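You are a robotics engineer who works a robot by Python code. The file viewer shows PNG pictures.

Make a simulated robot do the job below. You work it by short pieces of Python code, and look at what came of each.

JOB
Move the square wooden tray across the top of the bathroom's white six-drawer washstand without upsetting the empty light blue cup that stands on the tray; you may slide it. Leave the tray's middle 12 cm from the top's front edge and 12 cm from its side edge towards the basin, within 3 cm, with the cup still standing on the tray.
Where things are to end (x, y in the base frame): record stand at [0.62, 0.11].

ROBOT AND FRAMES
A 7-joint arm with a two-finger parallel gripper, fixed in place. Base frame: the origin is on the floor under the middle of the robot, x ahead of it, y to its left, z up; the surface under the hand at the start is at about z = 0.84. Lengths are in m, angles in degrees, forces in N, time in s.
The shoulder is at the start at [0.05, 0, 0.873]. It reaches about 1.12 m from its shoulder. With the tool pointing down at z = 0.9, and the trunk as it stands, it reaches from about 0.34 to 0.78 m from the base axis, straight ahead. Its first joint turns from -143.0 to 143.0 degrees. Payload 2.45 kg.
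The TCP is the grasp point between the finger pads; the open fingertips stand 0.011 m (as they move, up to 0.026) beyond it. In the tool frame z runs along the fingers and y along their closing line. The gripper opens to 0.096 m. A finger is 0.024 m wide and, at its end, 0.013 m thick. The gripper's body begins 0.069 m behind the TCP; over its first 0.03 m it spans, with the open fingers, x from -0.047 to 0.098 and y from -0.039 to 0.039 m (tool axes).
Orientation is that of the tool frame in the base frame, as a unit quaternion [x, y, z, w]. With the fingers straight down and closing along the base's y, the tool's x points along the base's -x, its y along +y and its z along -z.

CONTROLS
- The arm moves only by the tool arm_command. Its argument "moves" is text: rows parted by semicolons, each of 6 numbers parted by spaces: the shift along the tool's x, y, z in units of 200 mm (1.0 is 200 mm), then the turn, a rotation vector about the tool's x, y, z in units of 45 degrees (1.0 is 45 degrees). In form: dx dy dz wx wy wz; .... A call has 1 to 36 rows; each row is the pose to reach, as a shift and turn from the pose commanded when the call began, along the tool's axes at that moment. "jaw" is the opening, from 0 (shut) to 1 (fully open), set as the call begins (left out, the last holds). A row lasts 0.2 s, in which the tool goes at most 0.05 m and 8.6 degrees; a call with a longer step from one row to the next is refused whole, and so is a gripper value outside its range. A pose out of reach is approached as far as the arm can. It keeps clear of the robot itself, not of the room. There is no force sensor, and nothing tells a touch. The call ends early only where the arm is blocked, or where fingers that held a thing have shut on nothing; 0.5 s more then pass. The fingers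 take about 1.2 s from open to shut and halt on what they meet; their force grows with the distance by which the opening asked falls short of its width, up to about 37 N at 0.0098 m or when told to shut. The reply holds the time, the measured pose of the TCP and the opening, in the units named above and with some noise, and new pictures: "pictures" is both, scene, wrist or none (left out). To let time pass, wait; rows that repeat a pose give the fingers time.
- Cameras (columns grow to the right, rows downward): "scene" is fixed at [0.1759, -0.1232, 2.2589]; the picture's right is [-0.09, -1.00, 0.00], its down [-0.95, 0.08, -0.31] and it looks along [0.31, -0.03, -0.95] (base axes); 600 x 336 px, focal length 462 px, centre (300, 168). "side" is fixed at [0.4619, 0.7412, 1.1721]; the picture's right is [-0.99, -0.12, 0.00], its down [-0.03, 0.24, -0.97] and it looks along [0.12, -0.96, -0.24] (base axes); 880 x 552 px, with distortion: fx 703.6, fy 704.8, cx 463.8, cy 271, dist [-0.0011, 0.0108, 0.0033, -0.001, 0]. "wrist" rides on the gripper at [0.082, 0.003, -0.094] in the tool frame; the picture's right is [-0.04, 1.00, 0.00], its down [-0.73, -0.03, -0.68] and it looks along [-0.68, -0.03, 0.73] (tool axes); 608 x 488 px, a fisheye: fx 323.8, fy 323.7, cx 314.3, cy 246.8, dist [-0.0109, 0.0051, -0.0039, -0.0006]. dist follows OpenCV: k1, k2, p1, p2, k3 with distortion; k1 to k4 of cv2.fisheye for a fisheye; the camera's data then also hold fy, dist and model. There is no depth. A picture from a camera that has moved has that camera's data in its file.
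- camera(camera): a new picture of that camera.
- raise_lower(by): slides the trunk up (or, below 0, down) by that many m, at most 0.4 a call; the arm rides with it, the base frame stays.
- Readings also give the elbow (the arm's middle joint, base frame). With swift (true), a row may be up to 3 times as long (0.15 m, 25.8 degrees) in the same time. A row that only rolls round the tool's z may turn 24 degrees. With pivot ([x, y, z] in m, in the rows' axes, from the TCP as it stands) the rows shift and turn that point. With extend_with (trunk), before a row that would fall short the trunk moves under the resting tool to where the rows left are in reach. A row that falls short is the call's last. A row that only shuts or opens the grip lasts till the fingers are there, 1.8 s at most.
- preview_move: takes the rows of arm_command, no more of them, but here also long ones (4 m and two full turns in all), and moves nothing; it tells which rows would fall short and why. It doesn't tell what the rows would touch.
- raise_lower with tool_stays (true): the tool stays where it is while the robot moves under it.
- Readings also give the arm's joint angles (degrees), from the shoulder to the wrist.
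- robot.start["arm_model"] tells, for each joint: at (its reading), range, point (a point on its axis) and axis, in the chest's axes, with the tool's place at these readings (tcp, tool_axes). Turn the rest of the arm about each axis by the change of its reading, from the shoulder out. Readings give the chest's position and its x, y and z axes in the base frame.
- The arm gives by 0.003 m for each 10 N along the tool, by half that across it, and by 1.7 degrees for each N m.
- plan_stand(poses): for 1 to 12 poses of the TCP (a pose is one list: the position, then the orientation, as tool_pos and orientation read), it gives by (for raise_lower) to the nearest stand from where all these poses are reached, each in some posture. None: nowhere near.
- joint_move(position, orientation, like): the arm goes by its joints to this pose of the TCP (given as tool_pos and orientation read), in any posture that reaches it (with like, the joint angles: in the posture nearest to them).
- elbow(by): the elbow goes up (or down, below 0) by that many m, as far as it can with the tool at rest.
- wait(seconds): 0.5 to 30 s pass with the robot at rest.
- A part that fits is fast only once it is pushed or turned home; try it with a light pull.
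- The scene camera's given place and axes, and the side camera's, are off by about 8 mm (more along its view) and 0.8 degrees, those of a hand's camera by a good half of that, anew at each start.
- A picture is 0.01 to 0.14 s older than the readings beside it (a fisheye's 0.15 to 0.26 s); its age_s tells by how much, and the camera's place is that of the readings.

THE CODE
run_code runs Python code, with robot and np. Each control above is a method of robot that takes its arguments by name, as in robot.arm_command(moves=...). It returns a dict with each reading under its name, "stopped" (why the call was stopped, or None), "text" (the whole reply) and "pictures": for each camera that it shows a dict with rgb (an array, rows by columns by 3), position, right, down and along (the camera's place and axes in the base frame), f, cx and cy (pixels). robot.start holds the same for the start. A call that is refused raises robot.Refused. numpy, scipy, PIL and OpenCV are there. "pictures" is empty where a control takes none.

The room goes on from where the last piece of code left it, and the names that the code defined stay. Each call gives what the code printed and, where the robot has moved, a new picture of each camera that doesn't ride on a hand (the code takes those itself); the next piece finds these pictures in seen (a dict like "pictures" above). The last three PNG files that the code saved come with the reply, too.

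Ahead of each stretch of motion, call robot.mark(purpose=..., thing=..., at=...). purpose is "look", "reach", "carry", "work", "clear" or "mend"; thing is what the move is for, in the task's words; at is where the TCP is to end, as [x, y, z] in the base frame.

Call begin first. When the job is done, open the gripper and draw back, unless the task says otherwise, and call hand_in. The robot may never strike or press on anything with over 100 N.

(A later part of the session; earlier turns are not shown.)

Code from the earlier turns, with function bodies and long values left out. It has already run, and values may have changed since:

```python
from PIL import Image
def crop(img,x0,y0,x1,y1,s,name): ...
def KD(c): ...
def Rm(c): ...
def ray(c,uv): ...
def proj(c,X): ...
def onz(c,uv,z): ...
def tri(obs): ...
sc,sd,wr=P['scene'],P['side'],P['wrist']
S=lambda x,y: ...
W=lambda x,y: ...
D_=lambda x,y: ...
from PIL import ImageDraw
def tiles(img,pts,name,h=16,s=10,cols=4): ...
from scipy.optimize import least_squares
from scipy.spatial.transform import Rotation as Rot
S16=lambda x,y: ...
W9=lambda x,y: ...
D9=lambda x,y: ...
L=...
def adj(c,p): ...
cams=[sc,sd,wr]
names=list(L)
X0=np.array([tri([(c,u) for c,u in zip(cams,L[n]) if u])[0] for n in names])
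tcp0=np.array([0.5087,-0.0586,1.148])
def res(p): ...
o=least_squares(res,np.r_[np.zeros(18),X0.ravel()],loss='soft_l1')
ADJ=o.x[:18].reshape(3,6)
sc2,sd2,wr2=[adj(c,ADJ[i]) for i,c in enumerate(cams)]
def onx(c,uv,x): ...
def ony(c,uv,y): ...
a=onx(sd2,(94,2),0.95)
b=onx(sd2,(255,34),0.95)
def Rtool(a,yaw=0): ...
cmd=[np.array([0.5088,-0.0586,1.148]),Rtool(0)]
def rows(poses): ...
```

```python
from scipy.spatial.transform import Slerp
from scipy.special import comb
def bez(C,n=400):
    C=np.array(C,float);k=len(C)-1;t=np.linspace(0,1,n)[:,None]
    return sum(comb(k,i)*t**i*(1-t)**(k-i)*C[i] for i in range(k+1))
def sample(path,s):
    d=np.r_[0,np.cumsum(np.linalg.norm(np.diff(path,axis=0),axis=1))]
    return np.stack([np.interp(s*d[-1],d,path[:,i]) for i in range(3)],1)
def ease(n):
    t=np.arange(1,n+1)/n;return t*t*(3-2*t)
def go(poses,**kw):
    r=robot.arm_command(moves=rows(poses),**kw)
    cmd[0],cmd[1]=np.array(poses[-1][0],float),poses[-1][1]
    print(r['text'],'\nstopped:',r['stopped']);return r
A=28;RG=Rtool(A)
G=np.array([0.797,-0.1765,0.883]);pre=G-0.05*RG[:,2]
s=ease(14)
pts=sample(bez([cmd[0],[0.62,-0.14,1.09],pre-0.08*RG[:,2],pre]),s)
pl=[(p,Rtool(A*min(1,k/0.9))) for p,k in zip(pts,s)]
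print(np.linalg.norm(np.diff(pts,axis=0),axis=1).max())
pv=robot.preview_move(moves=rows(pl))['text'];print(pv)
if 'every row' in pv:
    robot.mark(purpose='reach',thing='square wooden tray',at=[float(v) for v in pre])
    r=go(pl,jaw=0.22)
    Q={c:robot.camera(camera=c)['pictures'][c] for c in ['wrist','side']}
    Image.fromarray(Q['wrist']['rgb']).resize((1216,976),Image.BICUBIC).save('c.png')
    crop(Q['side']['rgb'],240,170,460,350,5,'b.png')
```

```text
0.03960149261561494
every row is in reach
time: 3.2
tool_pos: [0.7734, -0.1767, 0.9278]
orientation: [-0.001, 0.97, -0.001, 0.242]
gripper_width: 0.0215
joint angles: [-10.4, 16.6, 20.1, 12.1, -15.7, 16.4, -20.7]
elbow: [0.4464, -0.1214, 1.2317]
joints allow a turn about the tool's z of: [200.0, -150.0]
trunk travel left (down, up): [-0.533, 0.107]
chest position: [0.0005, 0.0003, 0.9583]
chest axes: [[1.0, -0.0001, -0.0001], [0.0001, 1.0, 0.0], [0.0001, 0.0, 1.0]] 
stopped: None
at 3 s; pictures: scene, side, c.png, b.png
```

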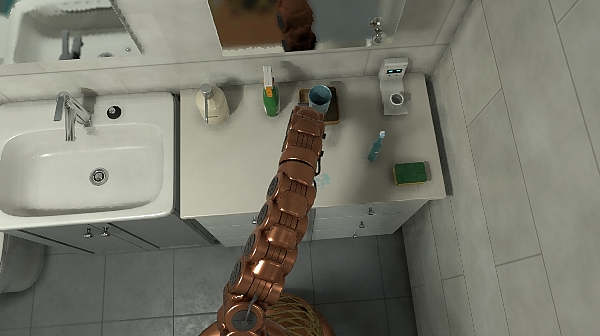

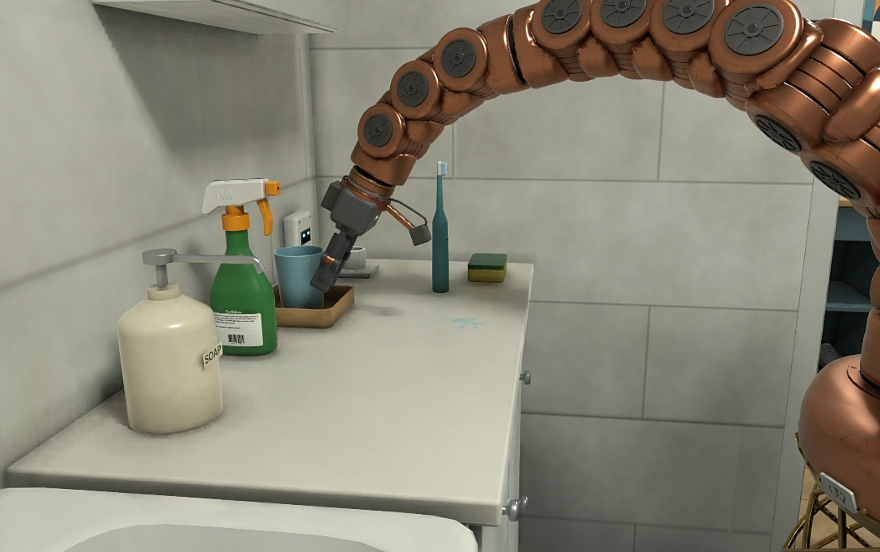

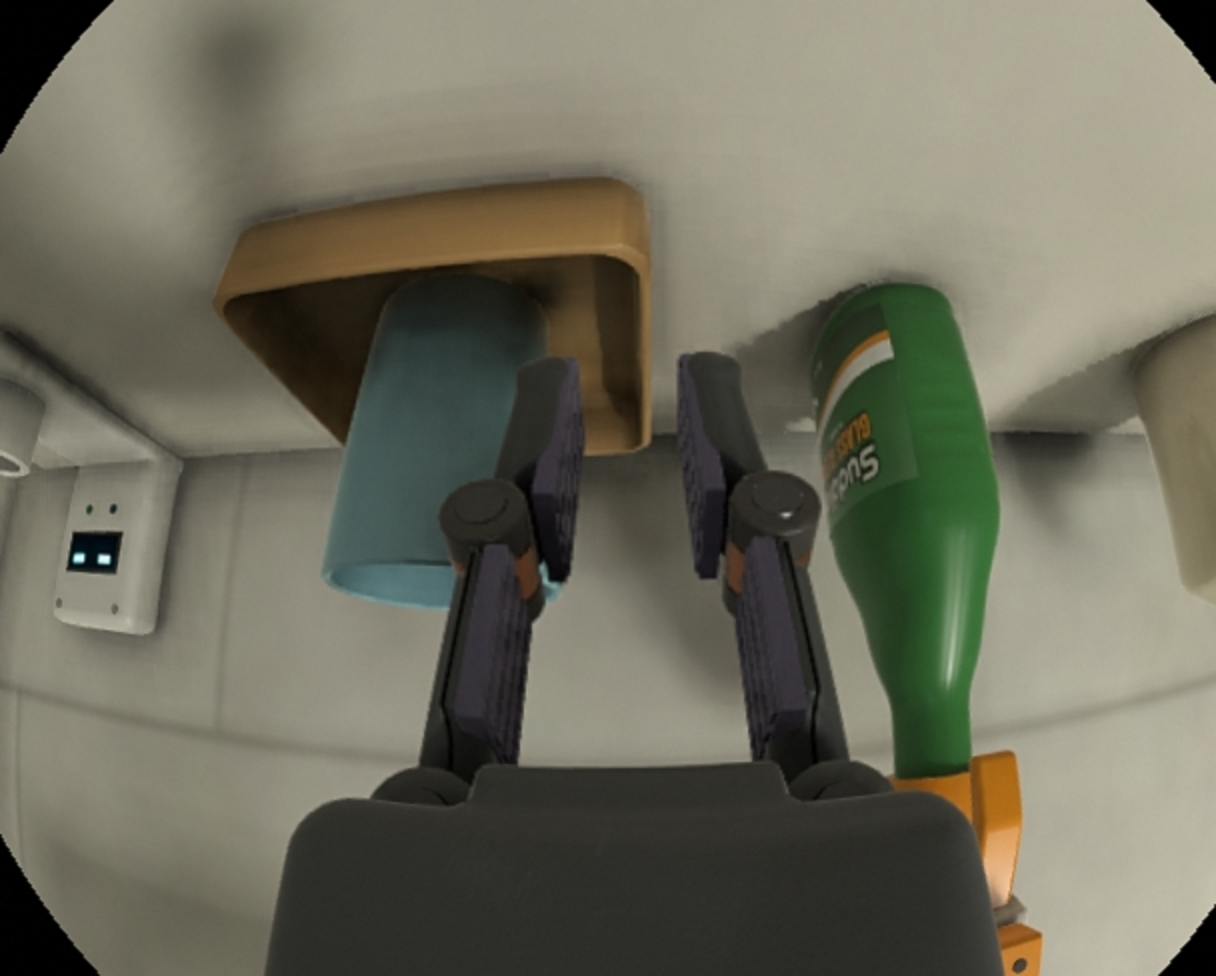

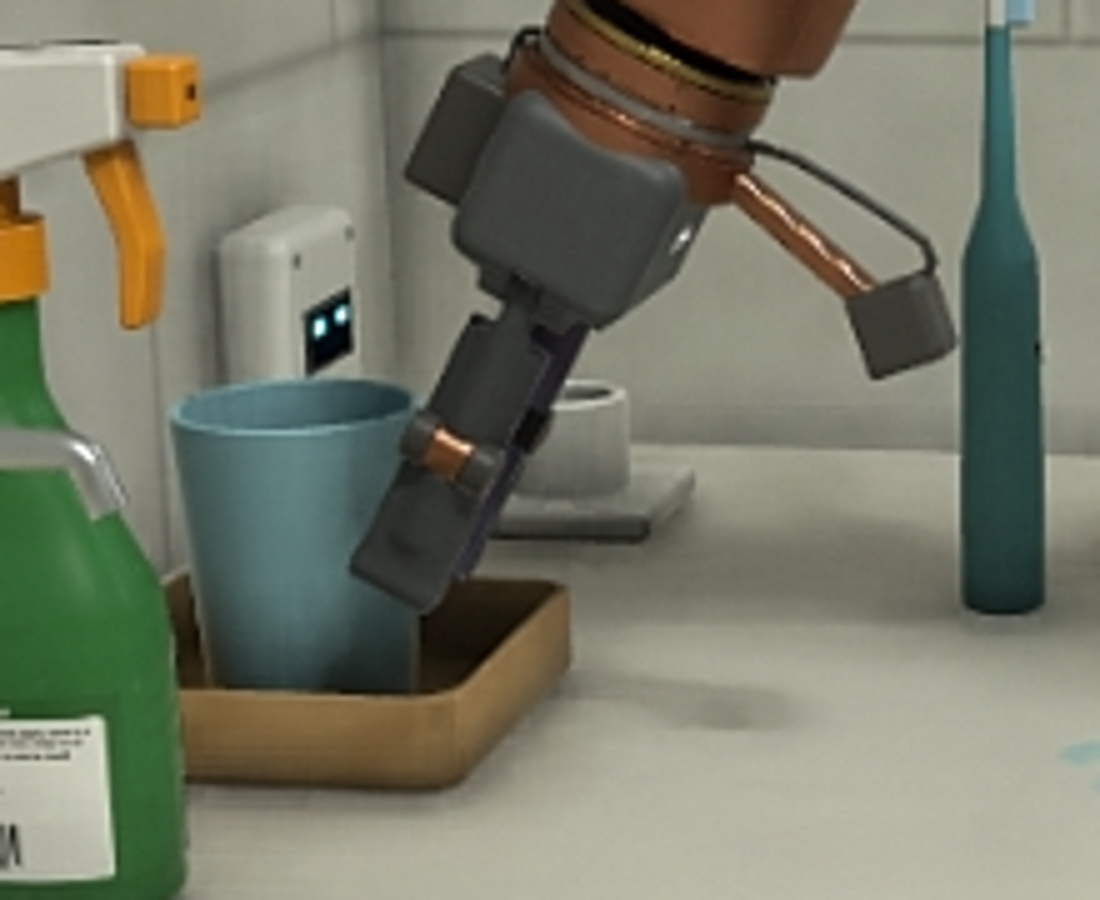

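```python
def wadj(c,Rt):
    T=Rt@Rtool(0).T
    return adj(c,np.r_[T@ADJ[2,:3],T@ADJ[2,3:]])
for nm,w in (('raw',Q['wrist']),('adj',wadj(Q['wrist'],RG))):
    print(nm,w['position'])
    print(' wall',[onz(w,W(*u),0.869) for u in [(645,280),(646,360),(646,438)]])
    print(' wall in/out',[onz(w,W(*u),0.869) for u in [(638,300),(651,300)]])
    print(' front rim',[onz(w,W(*u),0.869) for u in [(590,250),(420,264),(245,291)]])
    print(' front bottom',[onz(w,W(*u),0.840) for u in [(590,178),(420,193),(260,224)]])
    tcp=np.array(r['tool_pos'])
    for u in [(575,360),(683,356),(545,492),(712,487)]:
        o,d=ray(w,W(*u));o=RG.T@(o-tcp);d=RG.T@d;print('  finger',o+d*(0.012-o[0])/d[0])
    print(' corner',tri([(w,W(640,254)),(sd2,D9(630,668)),(wr2,W9(625,232))]))
E=lambda x,y:(240+x/5-.5,170+y/5-.5)
for u in [(349,570),(425,615),(405,170),(452,250),(880,380)]:
    X=ony(sd2,E(*u),-0.16);print(X,RG.T@(X-tcp))
print('rim/bottom',ony(sd2,E(330,692),-0.175),ony(sd2,E(330,786),-0.176),ony(sd2,E(455,692),-0.184))
crop(Q['wrist']['rgb'],250,80,380,240,7,'c.png')
```

```text
raw [ 0.6545 -0.1739  0.9719]
 wall [array([ 0.7855, -0.1725,  0.869 ]), array([ 0.8254, -0.1727,  0.869 ]), array([ 0.884 , -0.1732,  0.869 ])]
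 wall in/out [array([ 0.7941, -0.1745,  0.869 ]), array([ 0.7943, -0.171 ,  0.869 ])]
 front rim [array([ 0.7729, -0.1854,  0.869 ]), array([ 0.7729, -0.2278,  0.869 ]), array([ 0.773, -0.281,  0.869])]
 front bottom [array([ 0.7757, -0.1862,  0.84  ]), array([ 0.7753, -0.2336,  0.84  ]), array([ 0.776 , -0.2874,  0.84  ])]
  finger [ 0.012  -0.0118  0.0268]
  finger [0.012  0.0118 0.0272]
  finger [ 0.012  -0.014  -0.0156]
  finger [ 0.012   0.0139 -0.0154]
 corner (array([ 0.7719, -0.1743,  0.871 ]), [array([-1.6, -1.2]), array([-0.2, -0.5]), array([ 0.6, -0.1])])
adj [ 0.6518 -0.1746  0.9749]
 wall [array([ 0.7863, -0.173 ,  0.869 ]), array([ 0.8273, -0.1731,  0.869 ]), array([ 0.8874, -0.1736,  0.869 ])]
 wall in/out [array([ 0.7952, -0.175 ,  0.869 ]), array([ 0.7953, -0.1715,  0.869 ])]
 front rim [array([ 0.7734, -0.1863,  0.869 ]), array([ 0.7734, -0.2298,  0.869 ]), array([ 0.7736, -0.2845,  0.869 ])]
 front bottom [array([ 0.7755, -0.187 ,  0.84  ]), array([ 0.7751, -0.2354,  0.84  ]), array([ 0.7758, -0.2904,  0.84  ])]
  finger [ 0.012  -0.0125  0.0249]
  finger [0.012  0.0114 0.0252]
  finger [ 0.012  -0.0148 -0.0182]
  finger [ 0.012   0.0135 -0.0181]
 corner (array([ 0.7721, -0.1746,  0.871 ]), [array([-1.1, -1.6]), array([-0.3, -0.5]), array([ 0.4, -0. ])])
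[ 0.7939 -0.16    0.9103] [-0.0099  0.0167  0.025 ]
[ 0.7728 -0.16    0.8982] [0.0144 0.0167 0.0259]
[ 0.7723 -0.16    1.0219] [-0.0432  0.0167 -0.0836]
[ 0.7604 -0.16    1.0005] [-0.0226  0.0167 -0.0703]
[ 0.6441 -0.16    0.968 ] [ 0.0953  0.0167 -0.0962]
rim/bottom [ 0.8068 -0.175   0.87  ] [ 0.8088 -0.176   0.8415] [ 0.7733 -0.184   0.8684]
at 3 s; pictures: c.png
```

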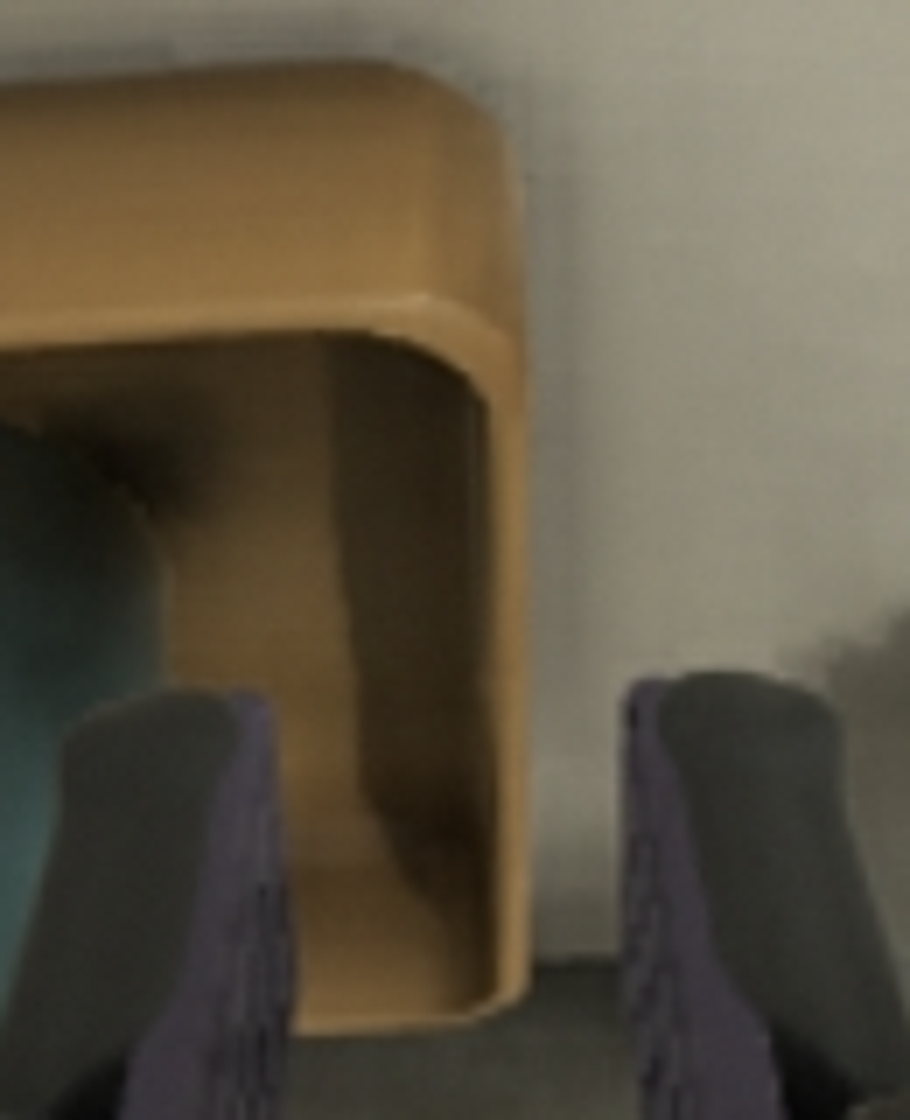

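```python
G=np.array([0.799,-0.173,0.880])
pts=sample(bez([cmd[0],G-0.025*RG[:,2],G]),ease(5))
robot.mark(purpose='reach',thing='square wooden tray',at=[float(v) for v in G])
r=go([(p,RG) for p in pts])
if r['stopped'] is None and np.linalg.norm(np.array(r['tool_pos'])-G)<0.003:
    r=go([(G,RG)],jaw=0)
Q={c:robot.camera(camera=c)['pictures'][c] for c in ['wrist','side']}
Image.fromarray(Q['wrist']['rgb']).resize((1216,976),Image.BICUBIC).save('c.png')
crop(Q['side']['rgb'],240,170,460,350,5,'b.png')
```

```text
time: 4.7
tool_pos: [0.8008, -0.1733, 0.8807]
orientation: [-0.001, 0.97, -0.001, 0.242]
gripper_width: 0.0215
joint angles: [-12.0, 19.7, 20.2, 10.2, -8.8, 16.2, -24.3]
elbow: [0.475, -0.1098, 1.1898]
joints allow a turn about the tool's z of: [200.0, -150.0]
trunk travel left (down, up): [-0.533, 0.107]
chest position: [0.0004, 0.0003, 0.9583]
chest axes: [[1.0, 0.0, 0.0], [0.0, 1.0, 0.0], [0.0, 0.0, 1.0]] 
stopped: None
time: 5.6
tool_pos: [0.8009, -0.1732, 0.8803]
orientation: [-0.001, 0.97, -0.001, 0.242]
gripper_width: 0.0039
joint angles: [-12.0, 19.7, 20.2, 10.2, -8.7, 16.2, -24.3]
elbow: [0.475, -0.1098, 1.1898]
joints allow a turn about the tool's z of: [200.0, -150.0]
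trunk travel left (down, up): [-0.533, 0.107]
chest position: [0.0005, 0.0003, 0.9583]
chest axes: [[1.0, 0.0, -0.0001], [0.0, 1.0, 0.0], [0.0001, 0.0, 1.0]] 
stopped: None
at 6 s; pictures: scene, side, c.png, b.png
```

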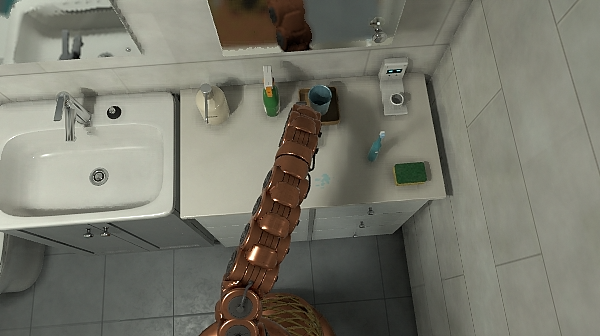

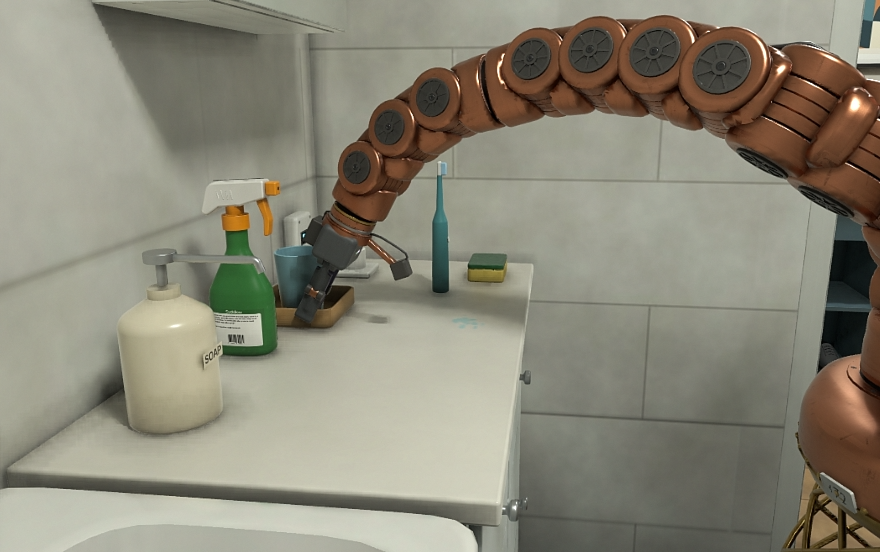

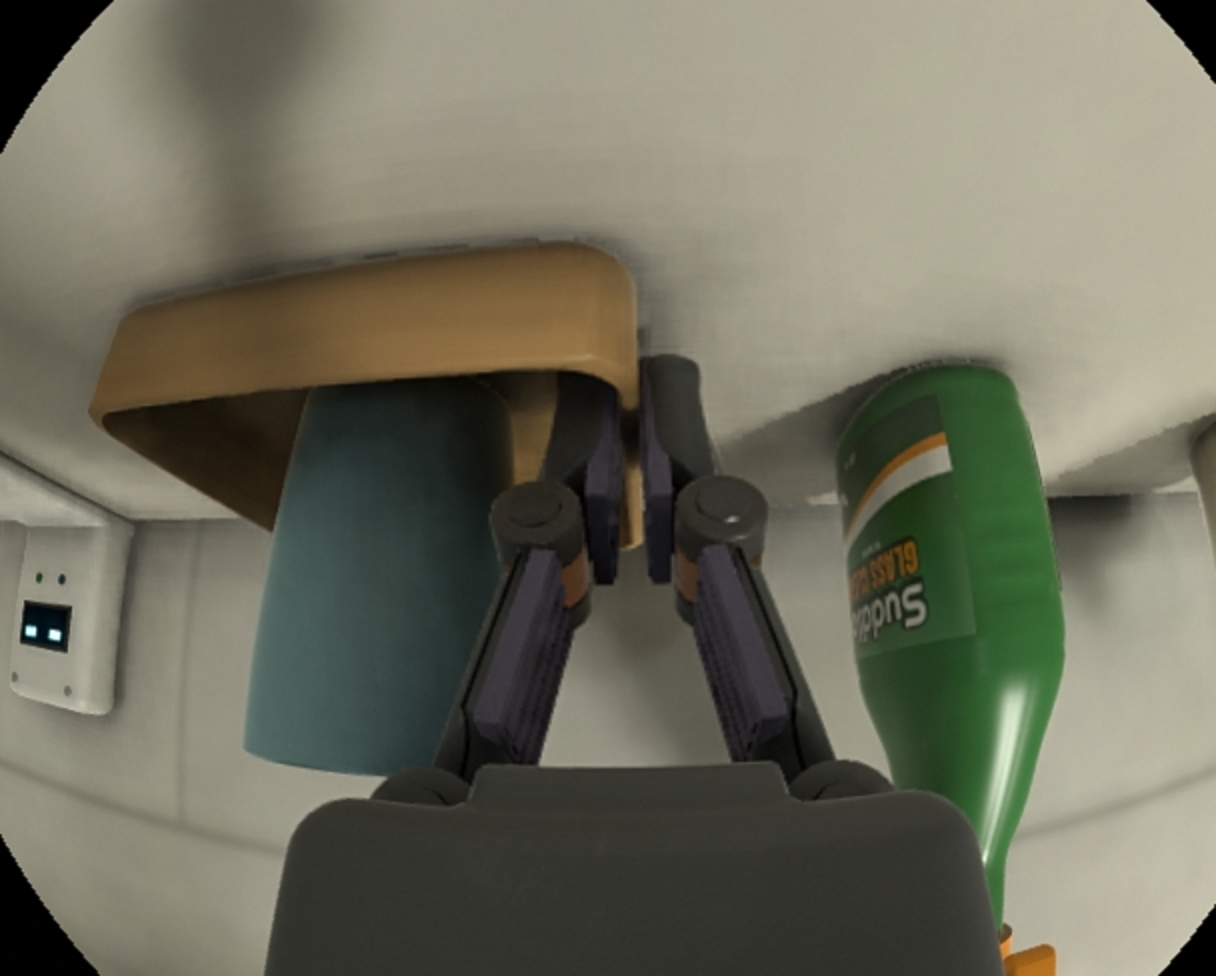

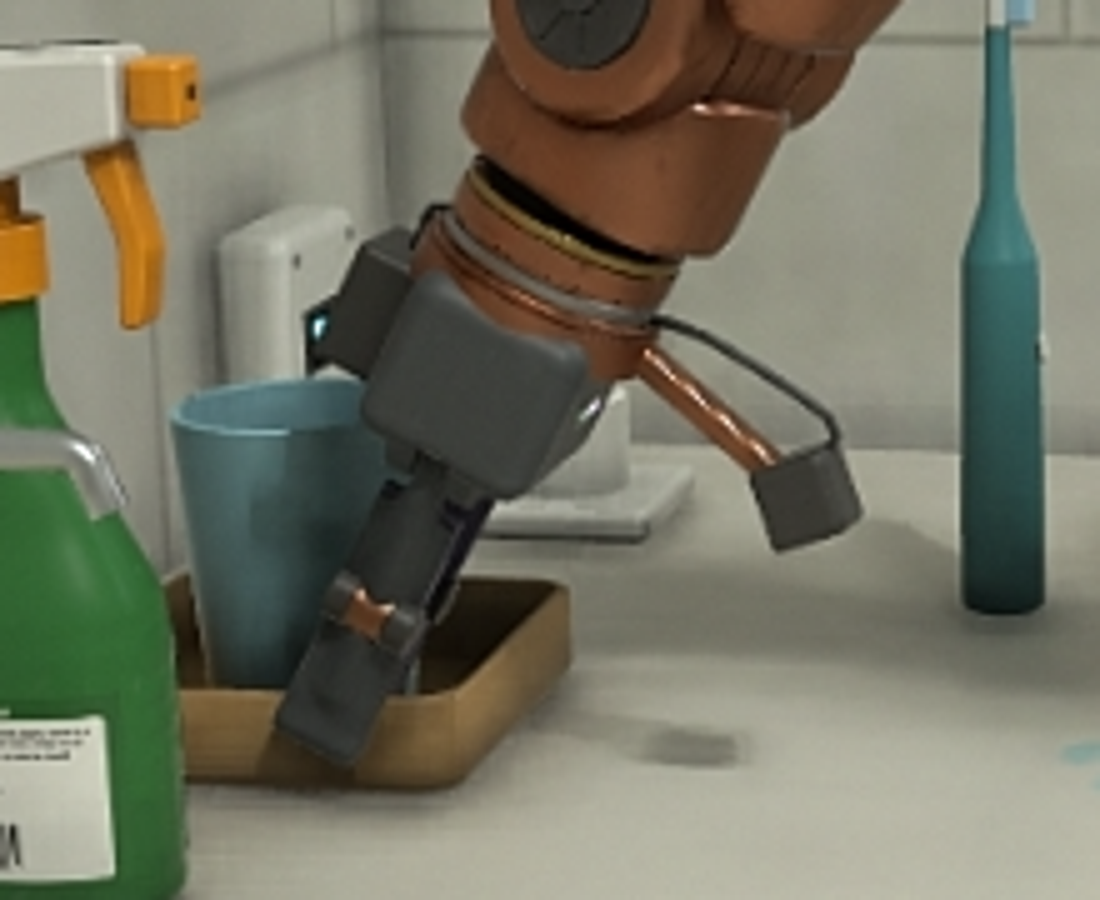

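```python
C0=np.array([0.837,-0.238,0]);C1=np.array([0.620,0.108,0])
path=bez([C0,[0.70,-0.235,0],[0.68,-0.15,0],C1])
h=0.068
def gap(box):
    dx=np.maximum(np.maximum(box[0]-(path[:,0]+h),(path[:,0]-h)-box[1]),0);dy=np.maximum(np.maximum(box[2]-(path[:,1]+h),(path[:,1]-h)-box[3]),0)
    return np.hypot(dx,dy).min()
gs=[gap([0.80,0.91,-0.108,-0.056]),gap([0.797,0.9,0.054,0.158]),gap([0.555,0.606,-0.256,-0.2]),gap([0.63,0.66,-0.41,-0.377])];print('gaps spray, soap, smear, brush',gs)
pts=sample(path,ease(26))-C0+G
pts[:,2]+=0.0007
pl=[(p,RG) for p in pts]
pv=robot.preview_move(moves=rows(pl))['text'];print(pv,pts[-1])
if 'every row' in pv and min(gs)>0.02:
    robot.mark(purpose='carry',thing='square wooden tray with the light blue cup',at=[float(v) for v in pts[-1]])
    r=go(pl)
    Q={c:robot.camera(camera=c)['pictures'][c] for c in ['wrist','side','scene']}
    Image.fromarray(Q['wrist']['rgb']).resize((1216,976),Image.BICUBIC).save('c.png')
    crop(Q['scene']['rgb'],165,125,275,235,9,'a.png')
```

```text
gaps spray, soap, smear, brush [np.float64(0.018647741281674977), np.float64(0.0772727752889237), np.float64(0.01104716928415964), np.float64(0.09220701616998757)]
every row is in reach [0.582  0.173  0.8807]
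at 6 s; pictures: scene, side
```

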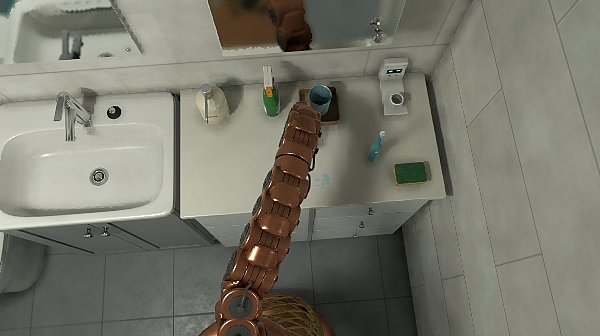

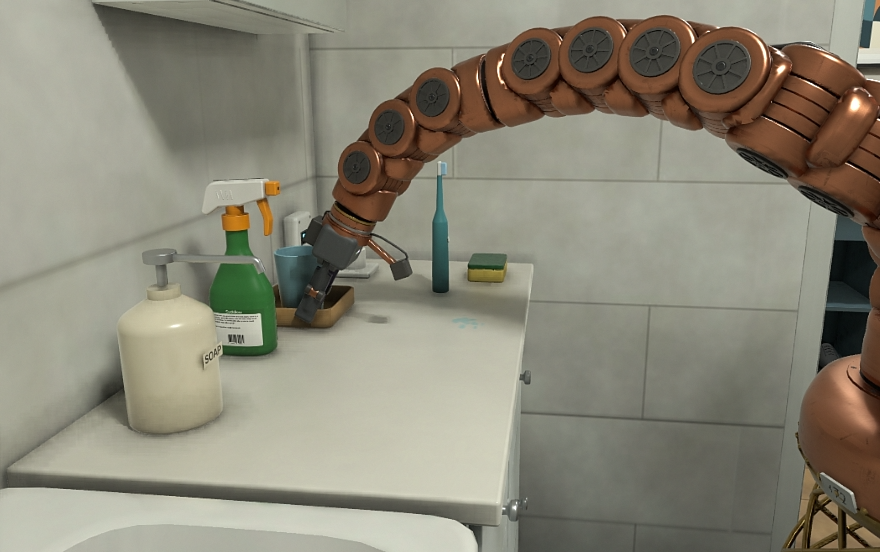

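```python
path=bez([C0,[0.72,-0.238,0],[0.685,-0.225,0],[0.695,-0.12,0],C1])
gs=[gap([0.80,0.91,-0.108,-0.056]),gap([0.797,0.9,0.054,0.158]),gap([0.555,0.606,-0.256,-0.2]),gap([0.63,0.66,-0.41,-0.377])];print('gaps spray, soap, smear, brush',gs)
pts=sample(path,ease(26))-C0+G
pts[:,2]+=0.0007
pl=[(p,RG) for p in pts]
pv=robot.preview_move(moves=rows(pl))['text'];print(pv,pts[-1])
if 'every row' in pv and gs[0]>0.018 and min(gs)>0.015:
    robot.mark(purpose='carry',thing='square wooden tray with the light blue cup',at=[float(v) for v in pts[-1]])
    r=go(pl)
    Q={c:robot.camera(camera=c)['pictures'][c] for c in ['wrist','side','scene']}
    Image.fromarray(Q['wrist']['rgb']).resize((1216,976),Image.BICUBIC).save('c.png')
    crop(Q['scene']['rgb'],165,125,275,235,9,'a.png')
```

```text
gaps spray, soap, smear, brush [np.float64(0.02983395358136924), np.float64(0.07115606781048338), np.float64(0.010433730610241235), np.float64(0.08280334841610722)]
every row is in reach [0.582  0.173  0.8807]
at 6 s; pictures: scene, side
```

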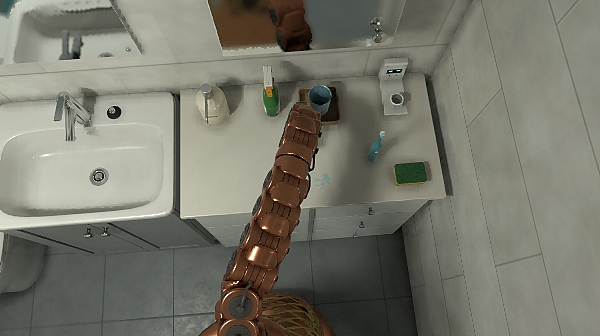

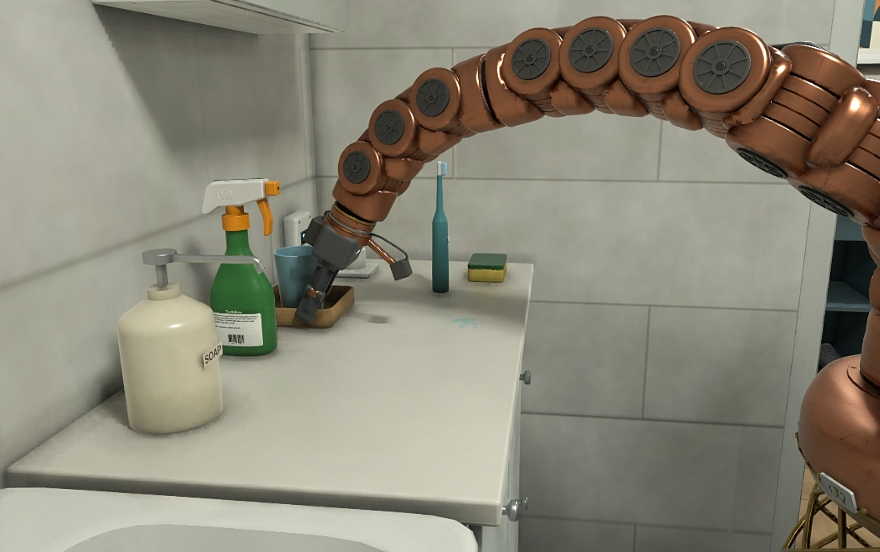

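```python
robot.mark(purpose='carry',thing='square wooden tray with the light blue cup',at=[float(v) for v in pts[-1]])
r=go(pl)
Q={c:robot.camera(camera=c)['pictures'][c] for c in ['wrist','side','scene']}
Image.fromarray(Q['wrist']['rgb']).resize((1216,976),Image.BICUBIC).save('c.png')
crop(Q['scene']['rgb'],165,125,275,235,9,'a.png')
```

```text
time: 11.4
tool_pos: [0.5822, 0.173, 0.88]
orientation: [-0.001, 0.97, 0.001, 0.242]
gripper_width: 0.0039
joint angles: [-19.8, 8.9, -6.9, 29.3, -4.0, 3.4, 32.7]
elbow: [0.3293, 0.1535, 1.2894]
joints allow a turn about the tool's z of: [190.0, -250.0]
trunk travel left (down, up): [-0.533, 0.107]
chest position: [0.0004, 0.0005, 0.9582]
chest axes: [[1.0, 0.0, 0.0], [0.0, 1.0, -0.0002], [0.0, 0.0002, 1.0]] 
stopped: None
at 11 s; pictures: scene, side, c.png, a.png
```

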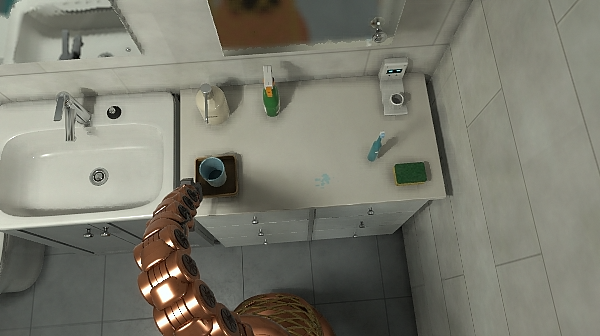

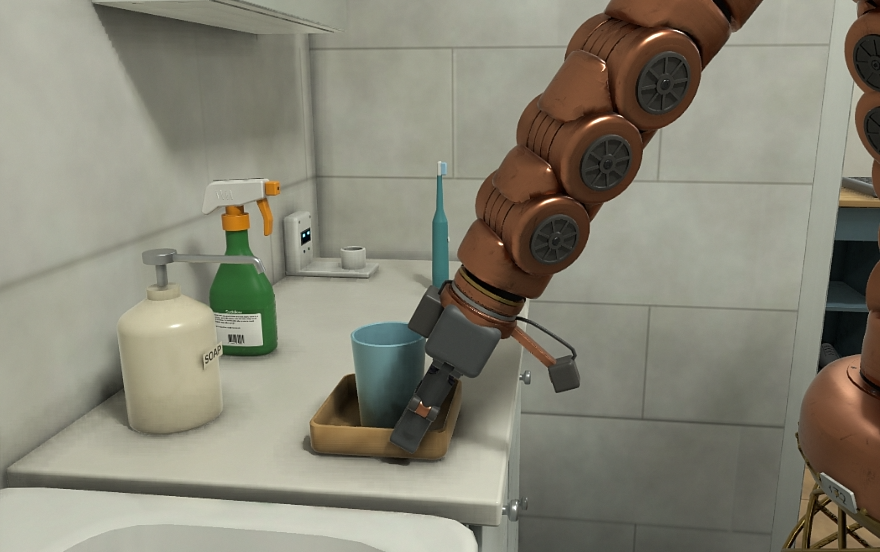

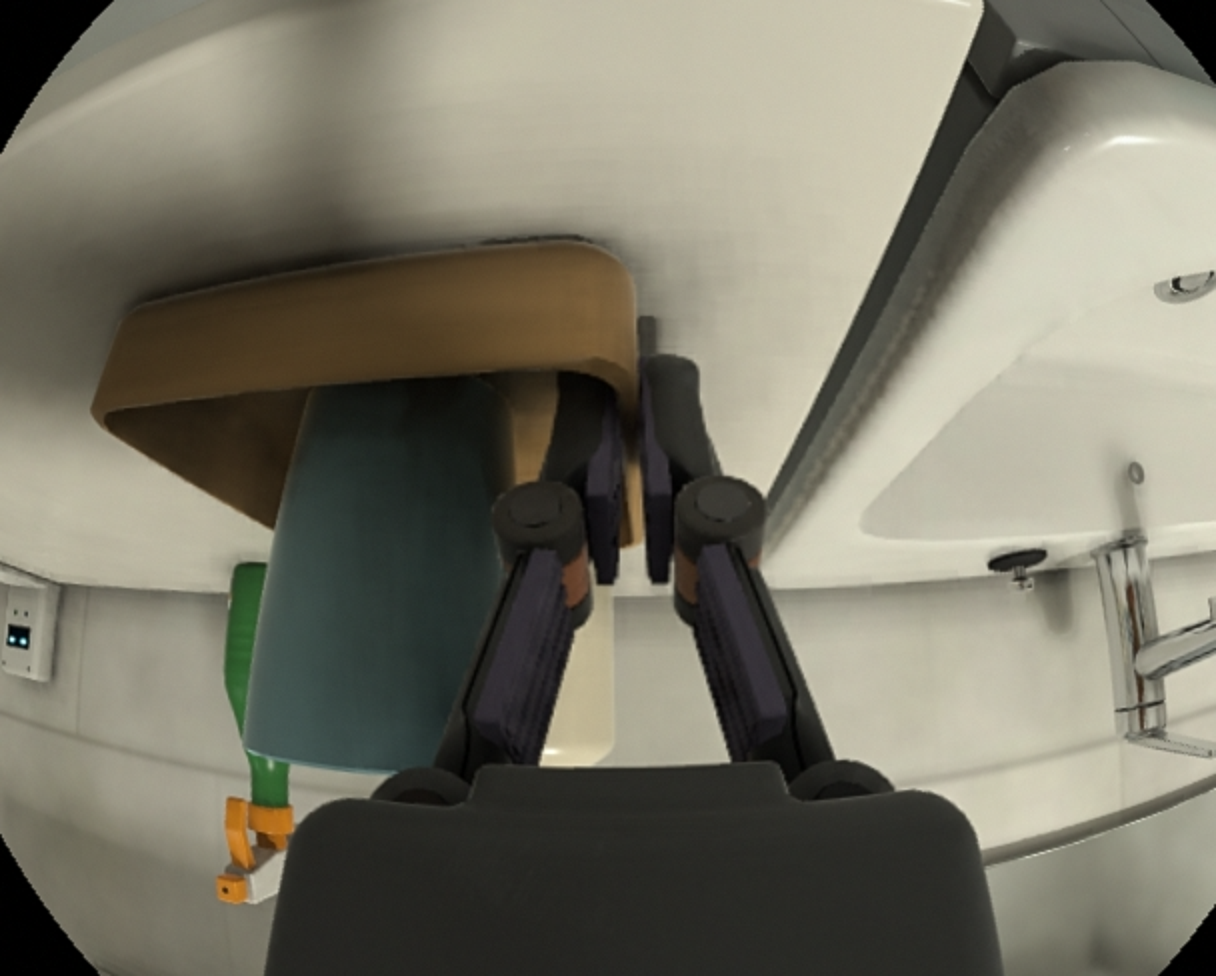

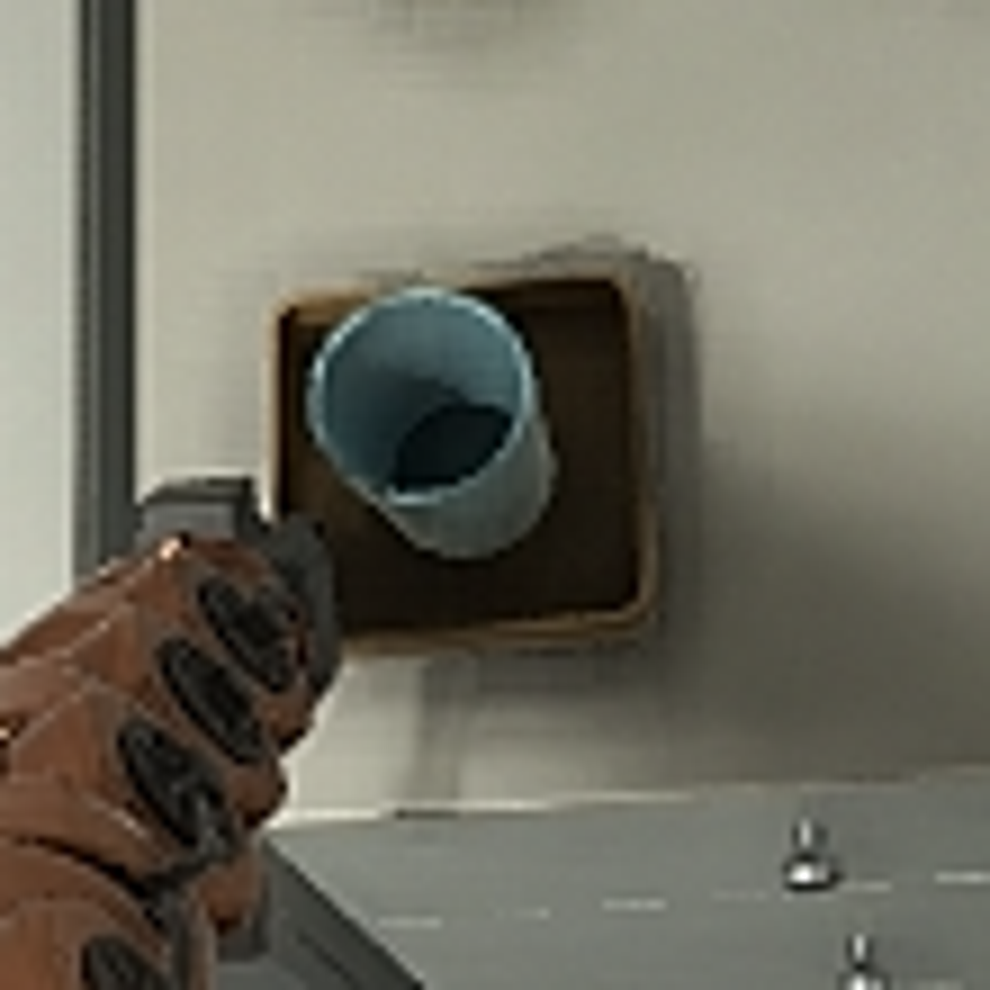

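```python
T9=lambda x,y:(165+x/9-.5,125+y/9-.5)
bl=onz(sc2,T9(275,300),0.869);fr=onz(sc2,T9(650,618),0.869);mid=(bl+fr)/2
w=wadj(Q['wrist'],RG)
print('middle',mid,'edges',onz(sc2,T9(500,806),0.839),onz(sc2,T9(137,400),0.839),onz(w,W(984,3),0.84),onz(w,W(850,325),0.84))
if np.hypot(mid[0]-0.62,mid[1]-0.108)<0.01:
    p0=cmd[0].copy();end=p0+np.array([-0.075,0.0,0.16])
    pl=[(p,RG) for p in sample(bez([p0,p0-0.07*RG[:,2],end]),ease(8))]
    pv=robot.preview_move(moves=rows(pl))['text'];print(pv)
    if 'every row' in pv:
        robot.mark(purpose='clear',thing='square wooden tray',at=[float(v) for v in end])
        r=go([(p0,RG)],jaw=0.22)
        if r['gripper_width']>0.015:
            r=go(pl)
        Q={c:robot.camera(camera=c)['pictures'][c] for c in ['wrist','side','scene']}
        Image.fromarray(Q['wrist']['rgb']).resize((1216,976),Image.BICUBIC).save('c.png')
        crop(Q['scene']['rgb'],165,125,275,235,9,'a.png')
```

```text
middle [0.6185 0.1069 0.869 ] edges [0.5003 0.1014 0.839 ] [0.659  0.2266 0.839 ] [0.5001 0.2289 0.84  ] [0.5906 0.2287 0.84  ]
every row is in reach
time: 12.2
tool_pos: [0.5822, 0.1727, 0.8797]
orientation: [-0.001, 0.97, 0.0, 0.242]
gripper_width: 0.0206
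joint angles: [-19.8, 8.9, -7.0, 29.3, -4.0, 3.4, 32.7]
elbow: [0.3293, 0.1535, 1.2894]
joints allow a turn about the tool's z of: [190.0, -250.0]
trunk travel left (down, up): [-0.533, 0.107]
chest position: [0.0004, 0.0005, 0.9582]
chest axes: [[1.0, 0.0, 0.0], [0.0, 1.0, -0.0002], [0.0, 0.0002, 1.0]] 
stopped: None
time: 14.3
tool_pos: [0.5063, 0.1742, 1.0407]
orientation: [-0.001, 0.97, 0.0, 0.242]
gripper_width: 0.0206
joint angles: [-25.5, 1.4, -4.4, 29.1, -7.1, 11.5, 32.9]
elbow: [0.2074, 0.1122, 1.3932]
joints allow a turn about the tool's z of: [180.0, -240.0]
trunk travel left (down, up): [-0.533, 0.107]
chest position: [0.0004, 0.0005, 0.9588]
chest axes: [[1.0, 0.0, 0.0], [0.0, 1.0, -0.0002], [0.0, 0.0002, 1.0]] 
stopped: None
at 14 s; pictures: scene, side, c.png, a.png
```

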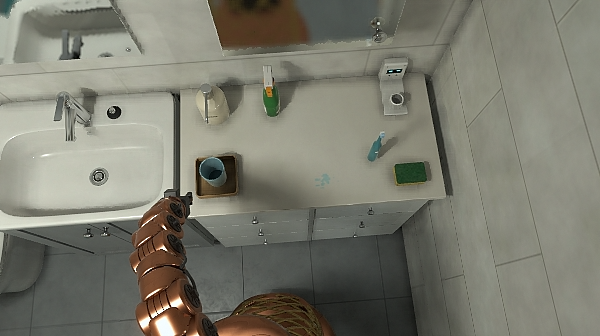

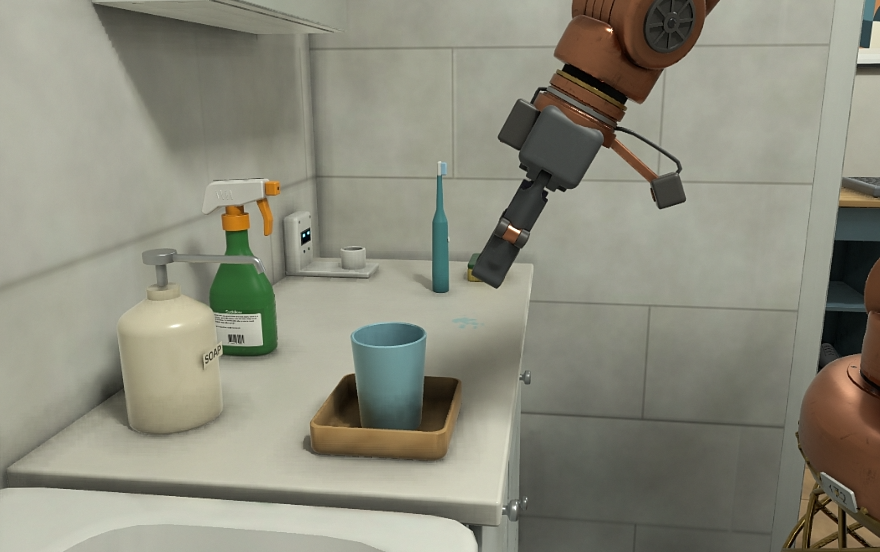

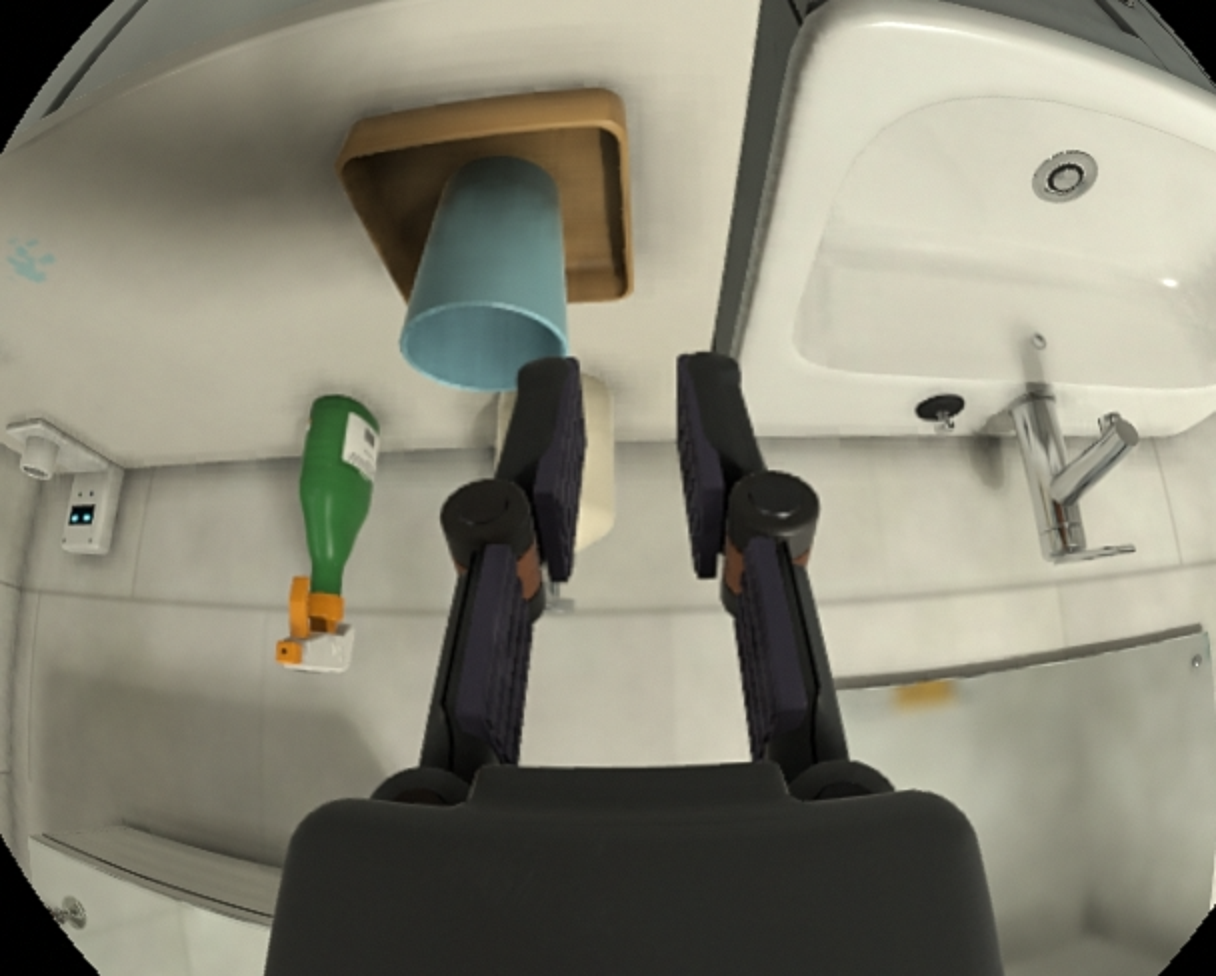

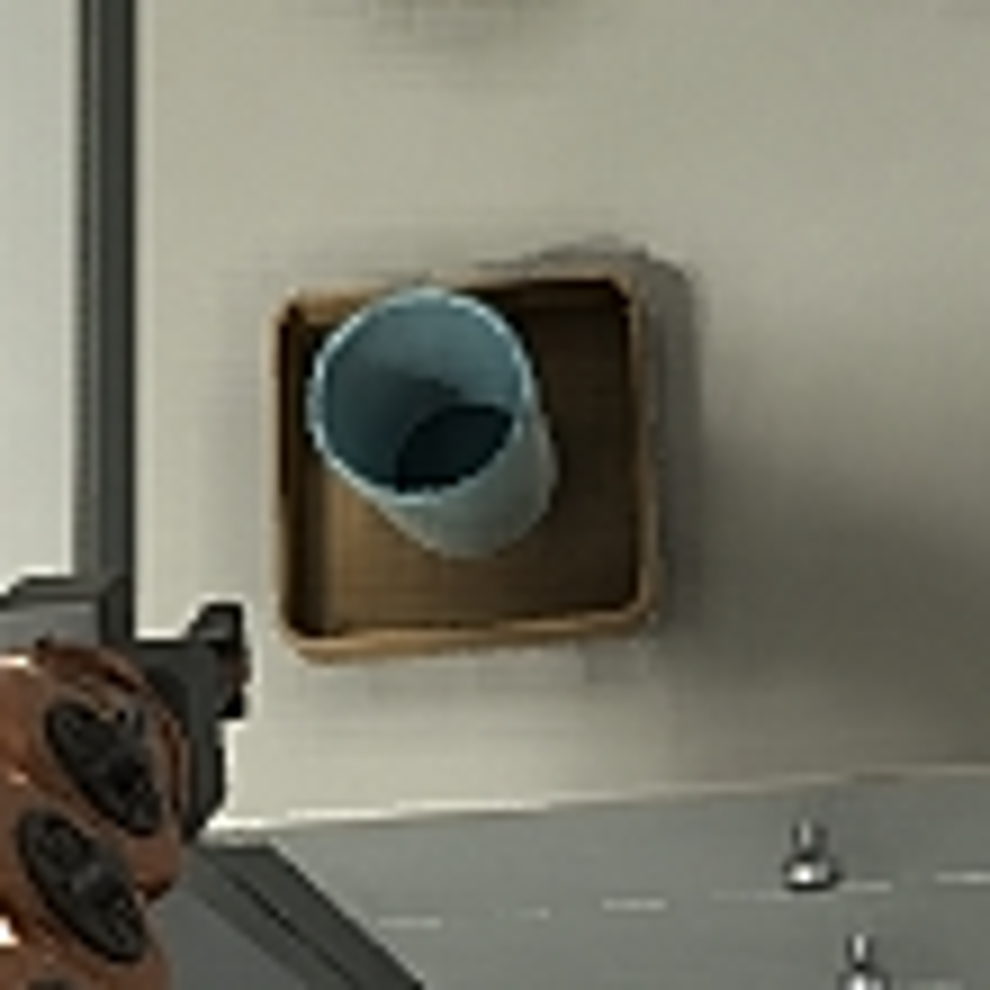

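Request:
hand_in()

```text
Handed in.
```

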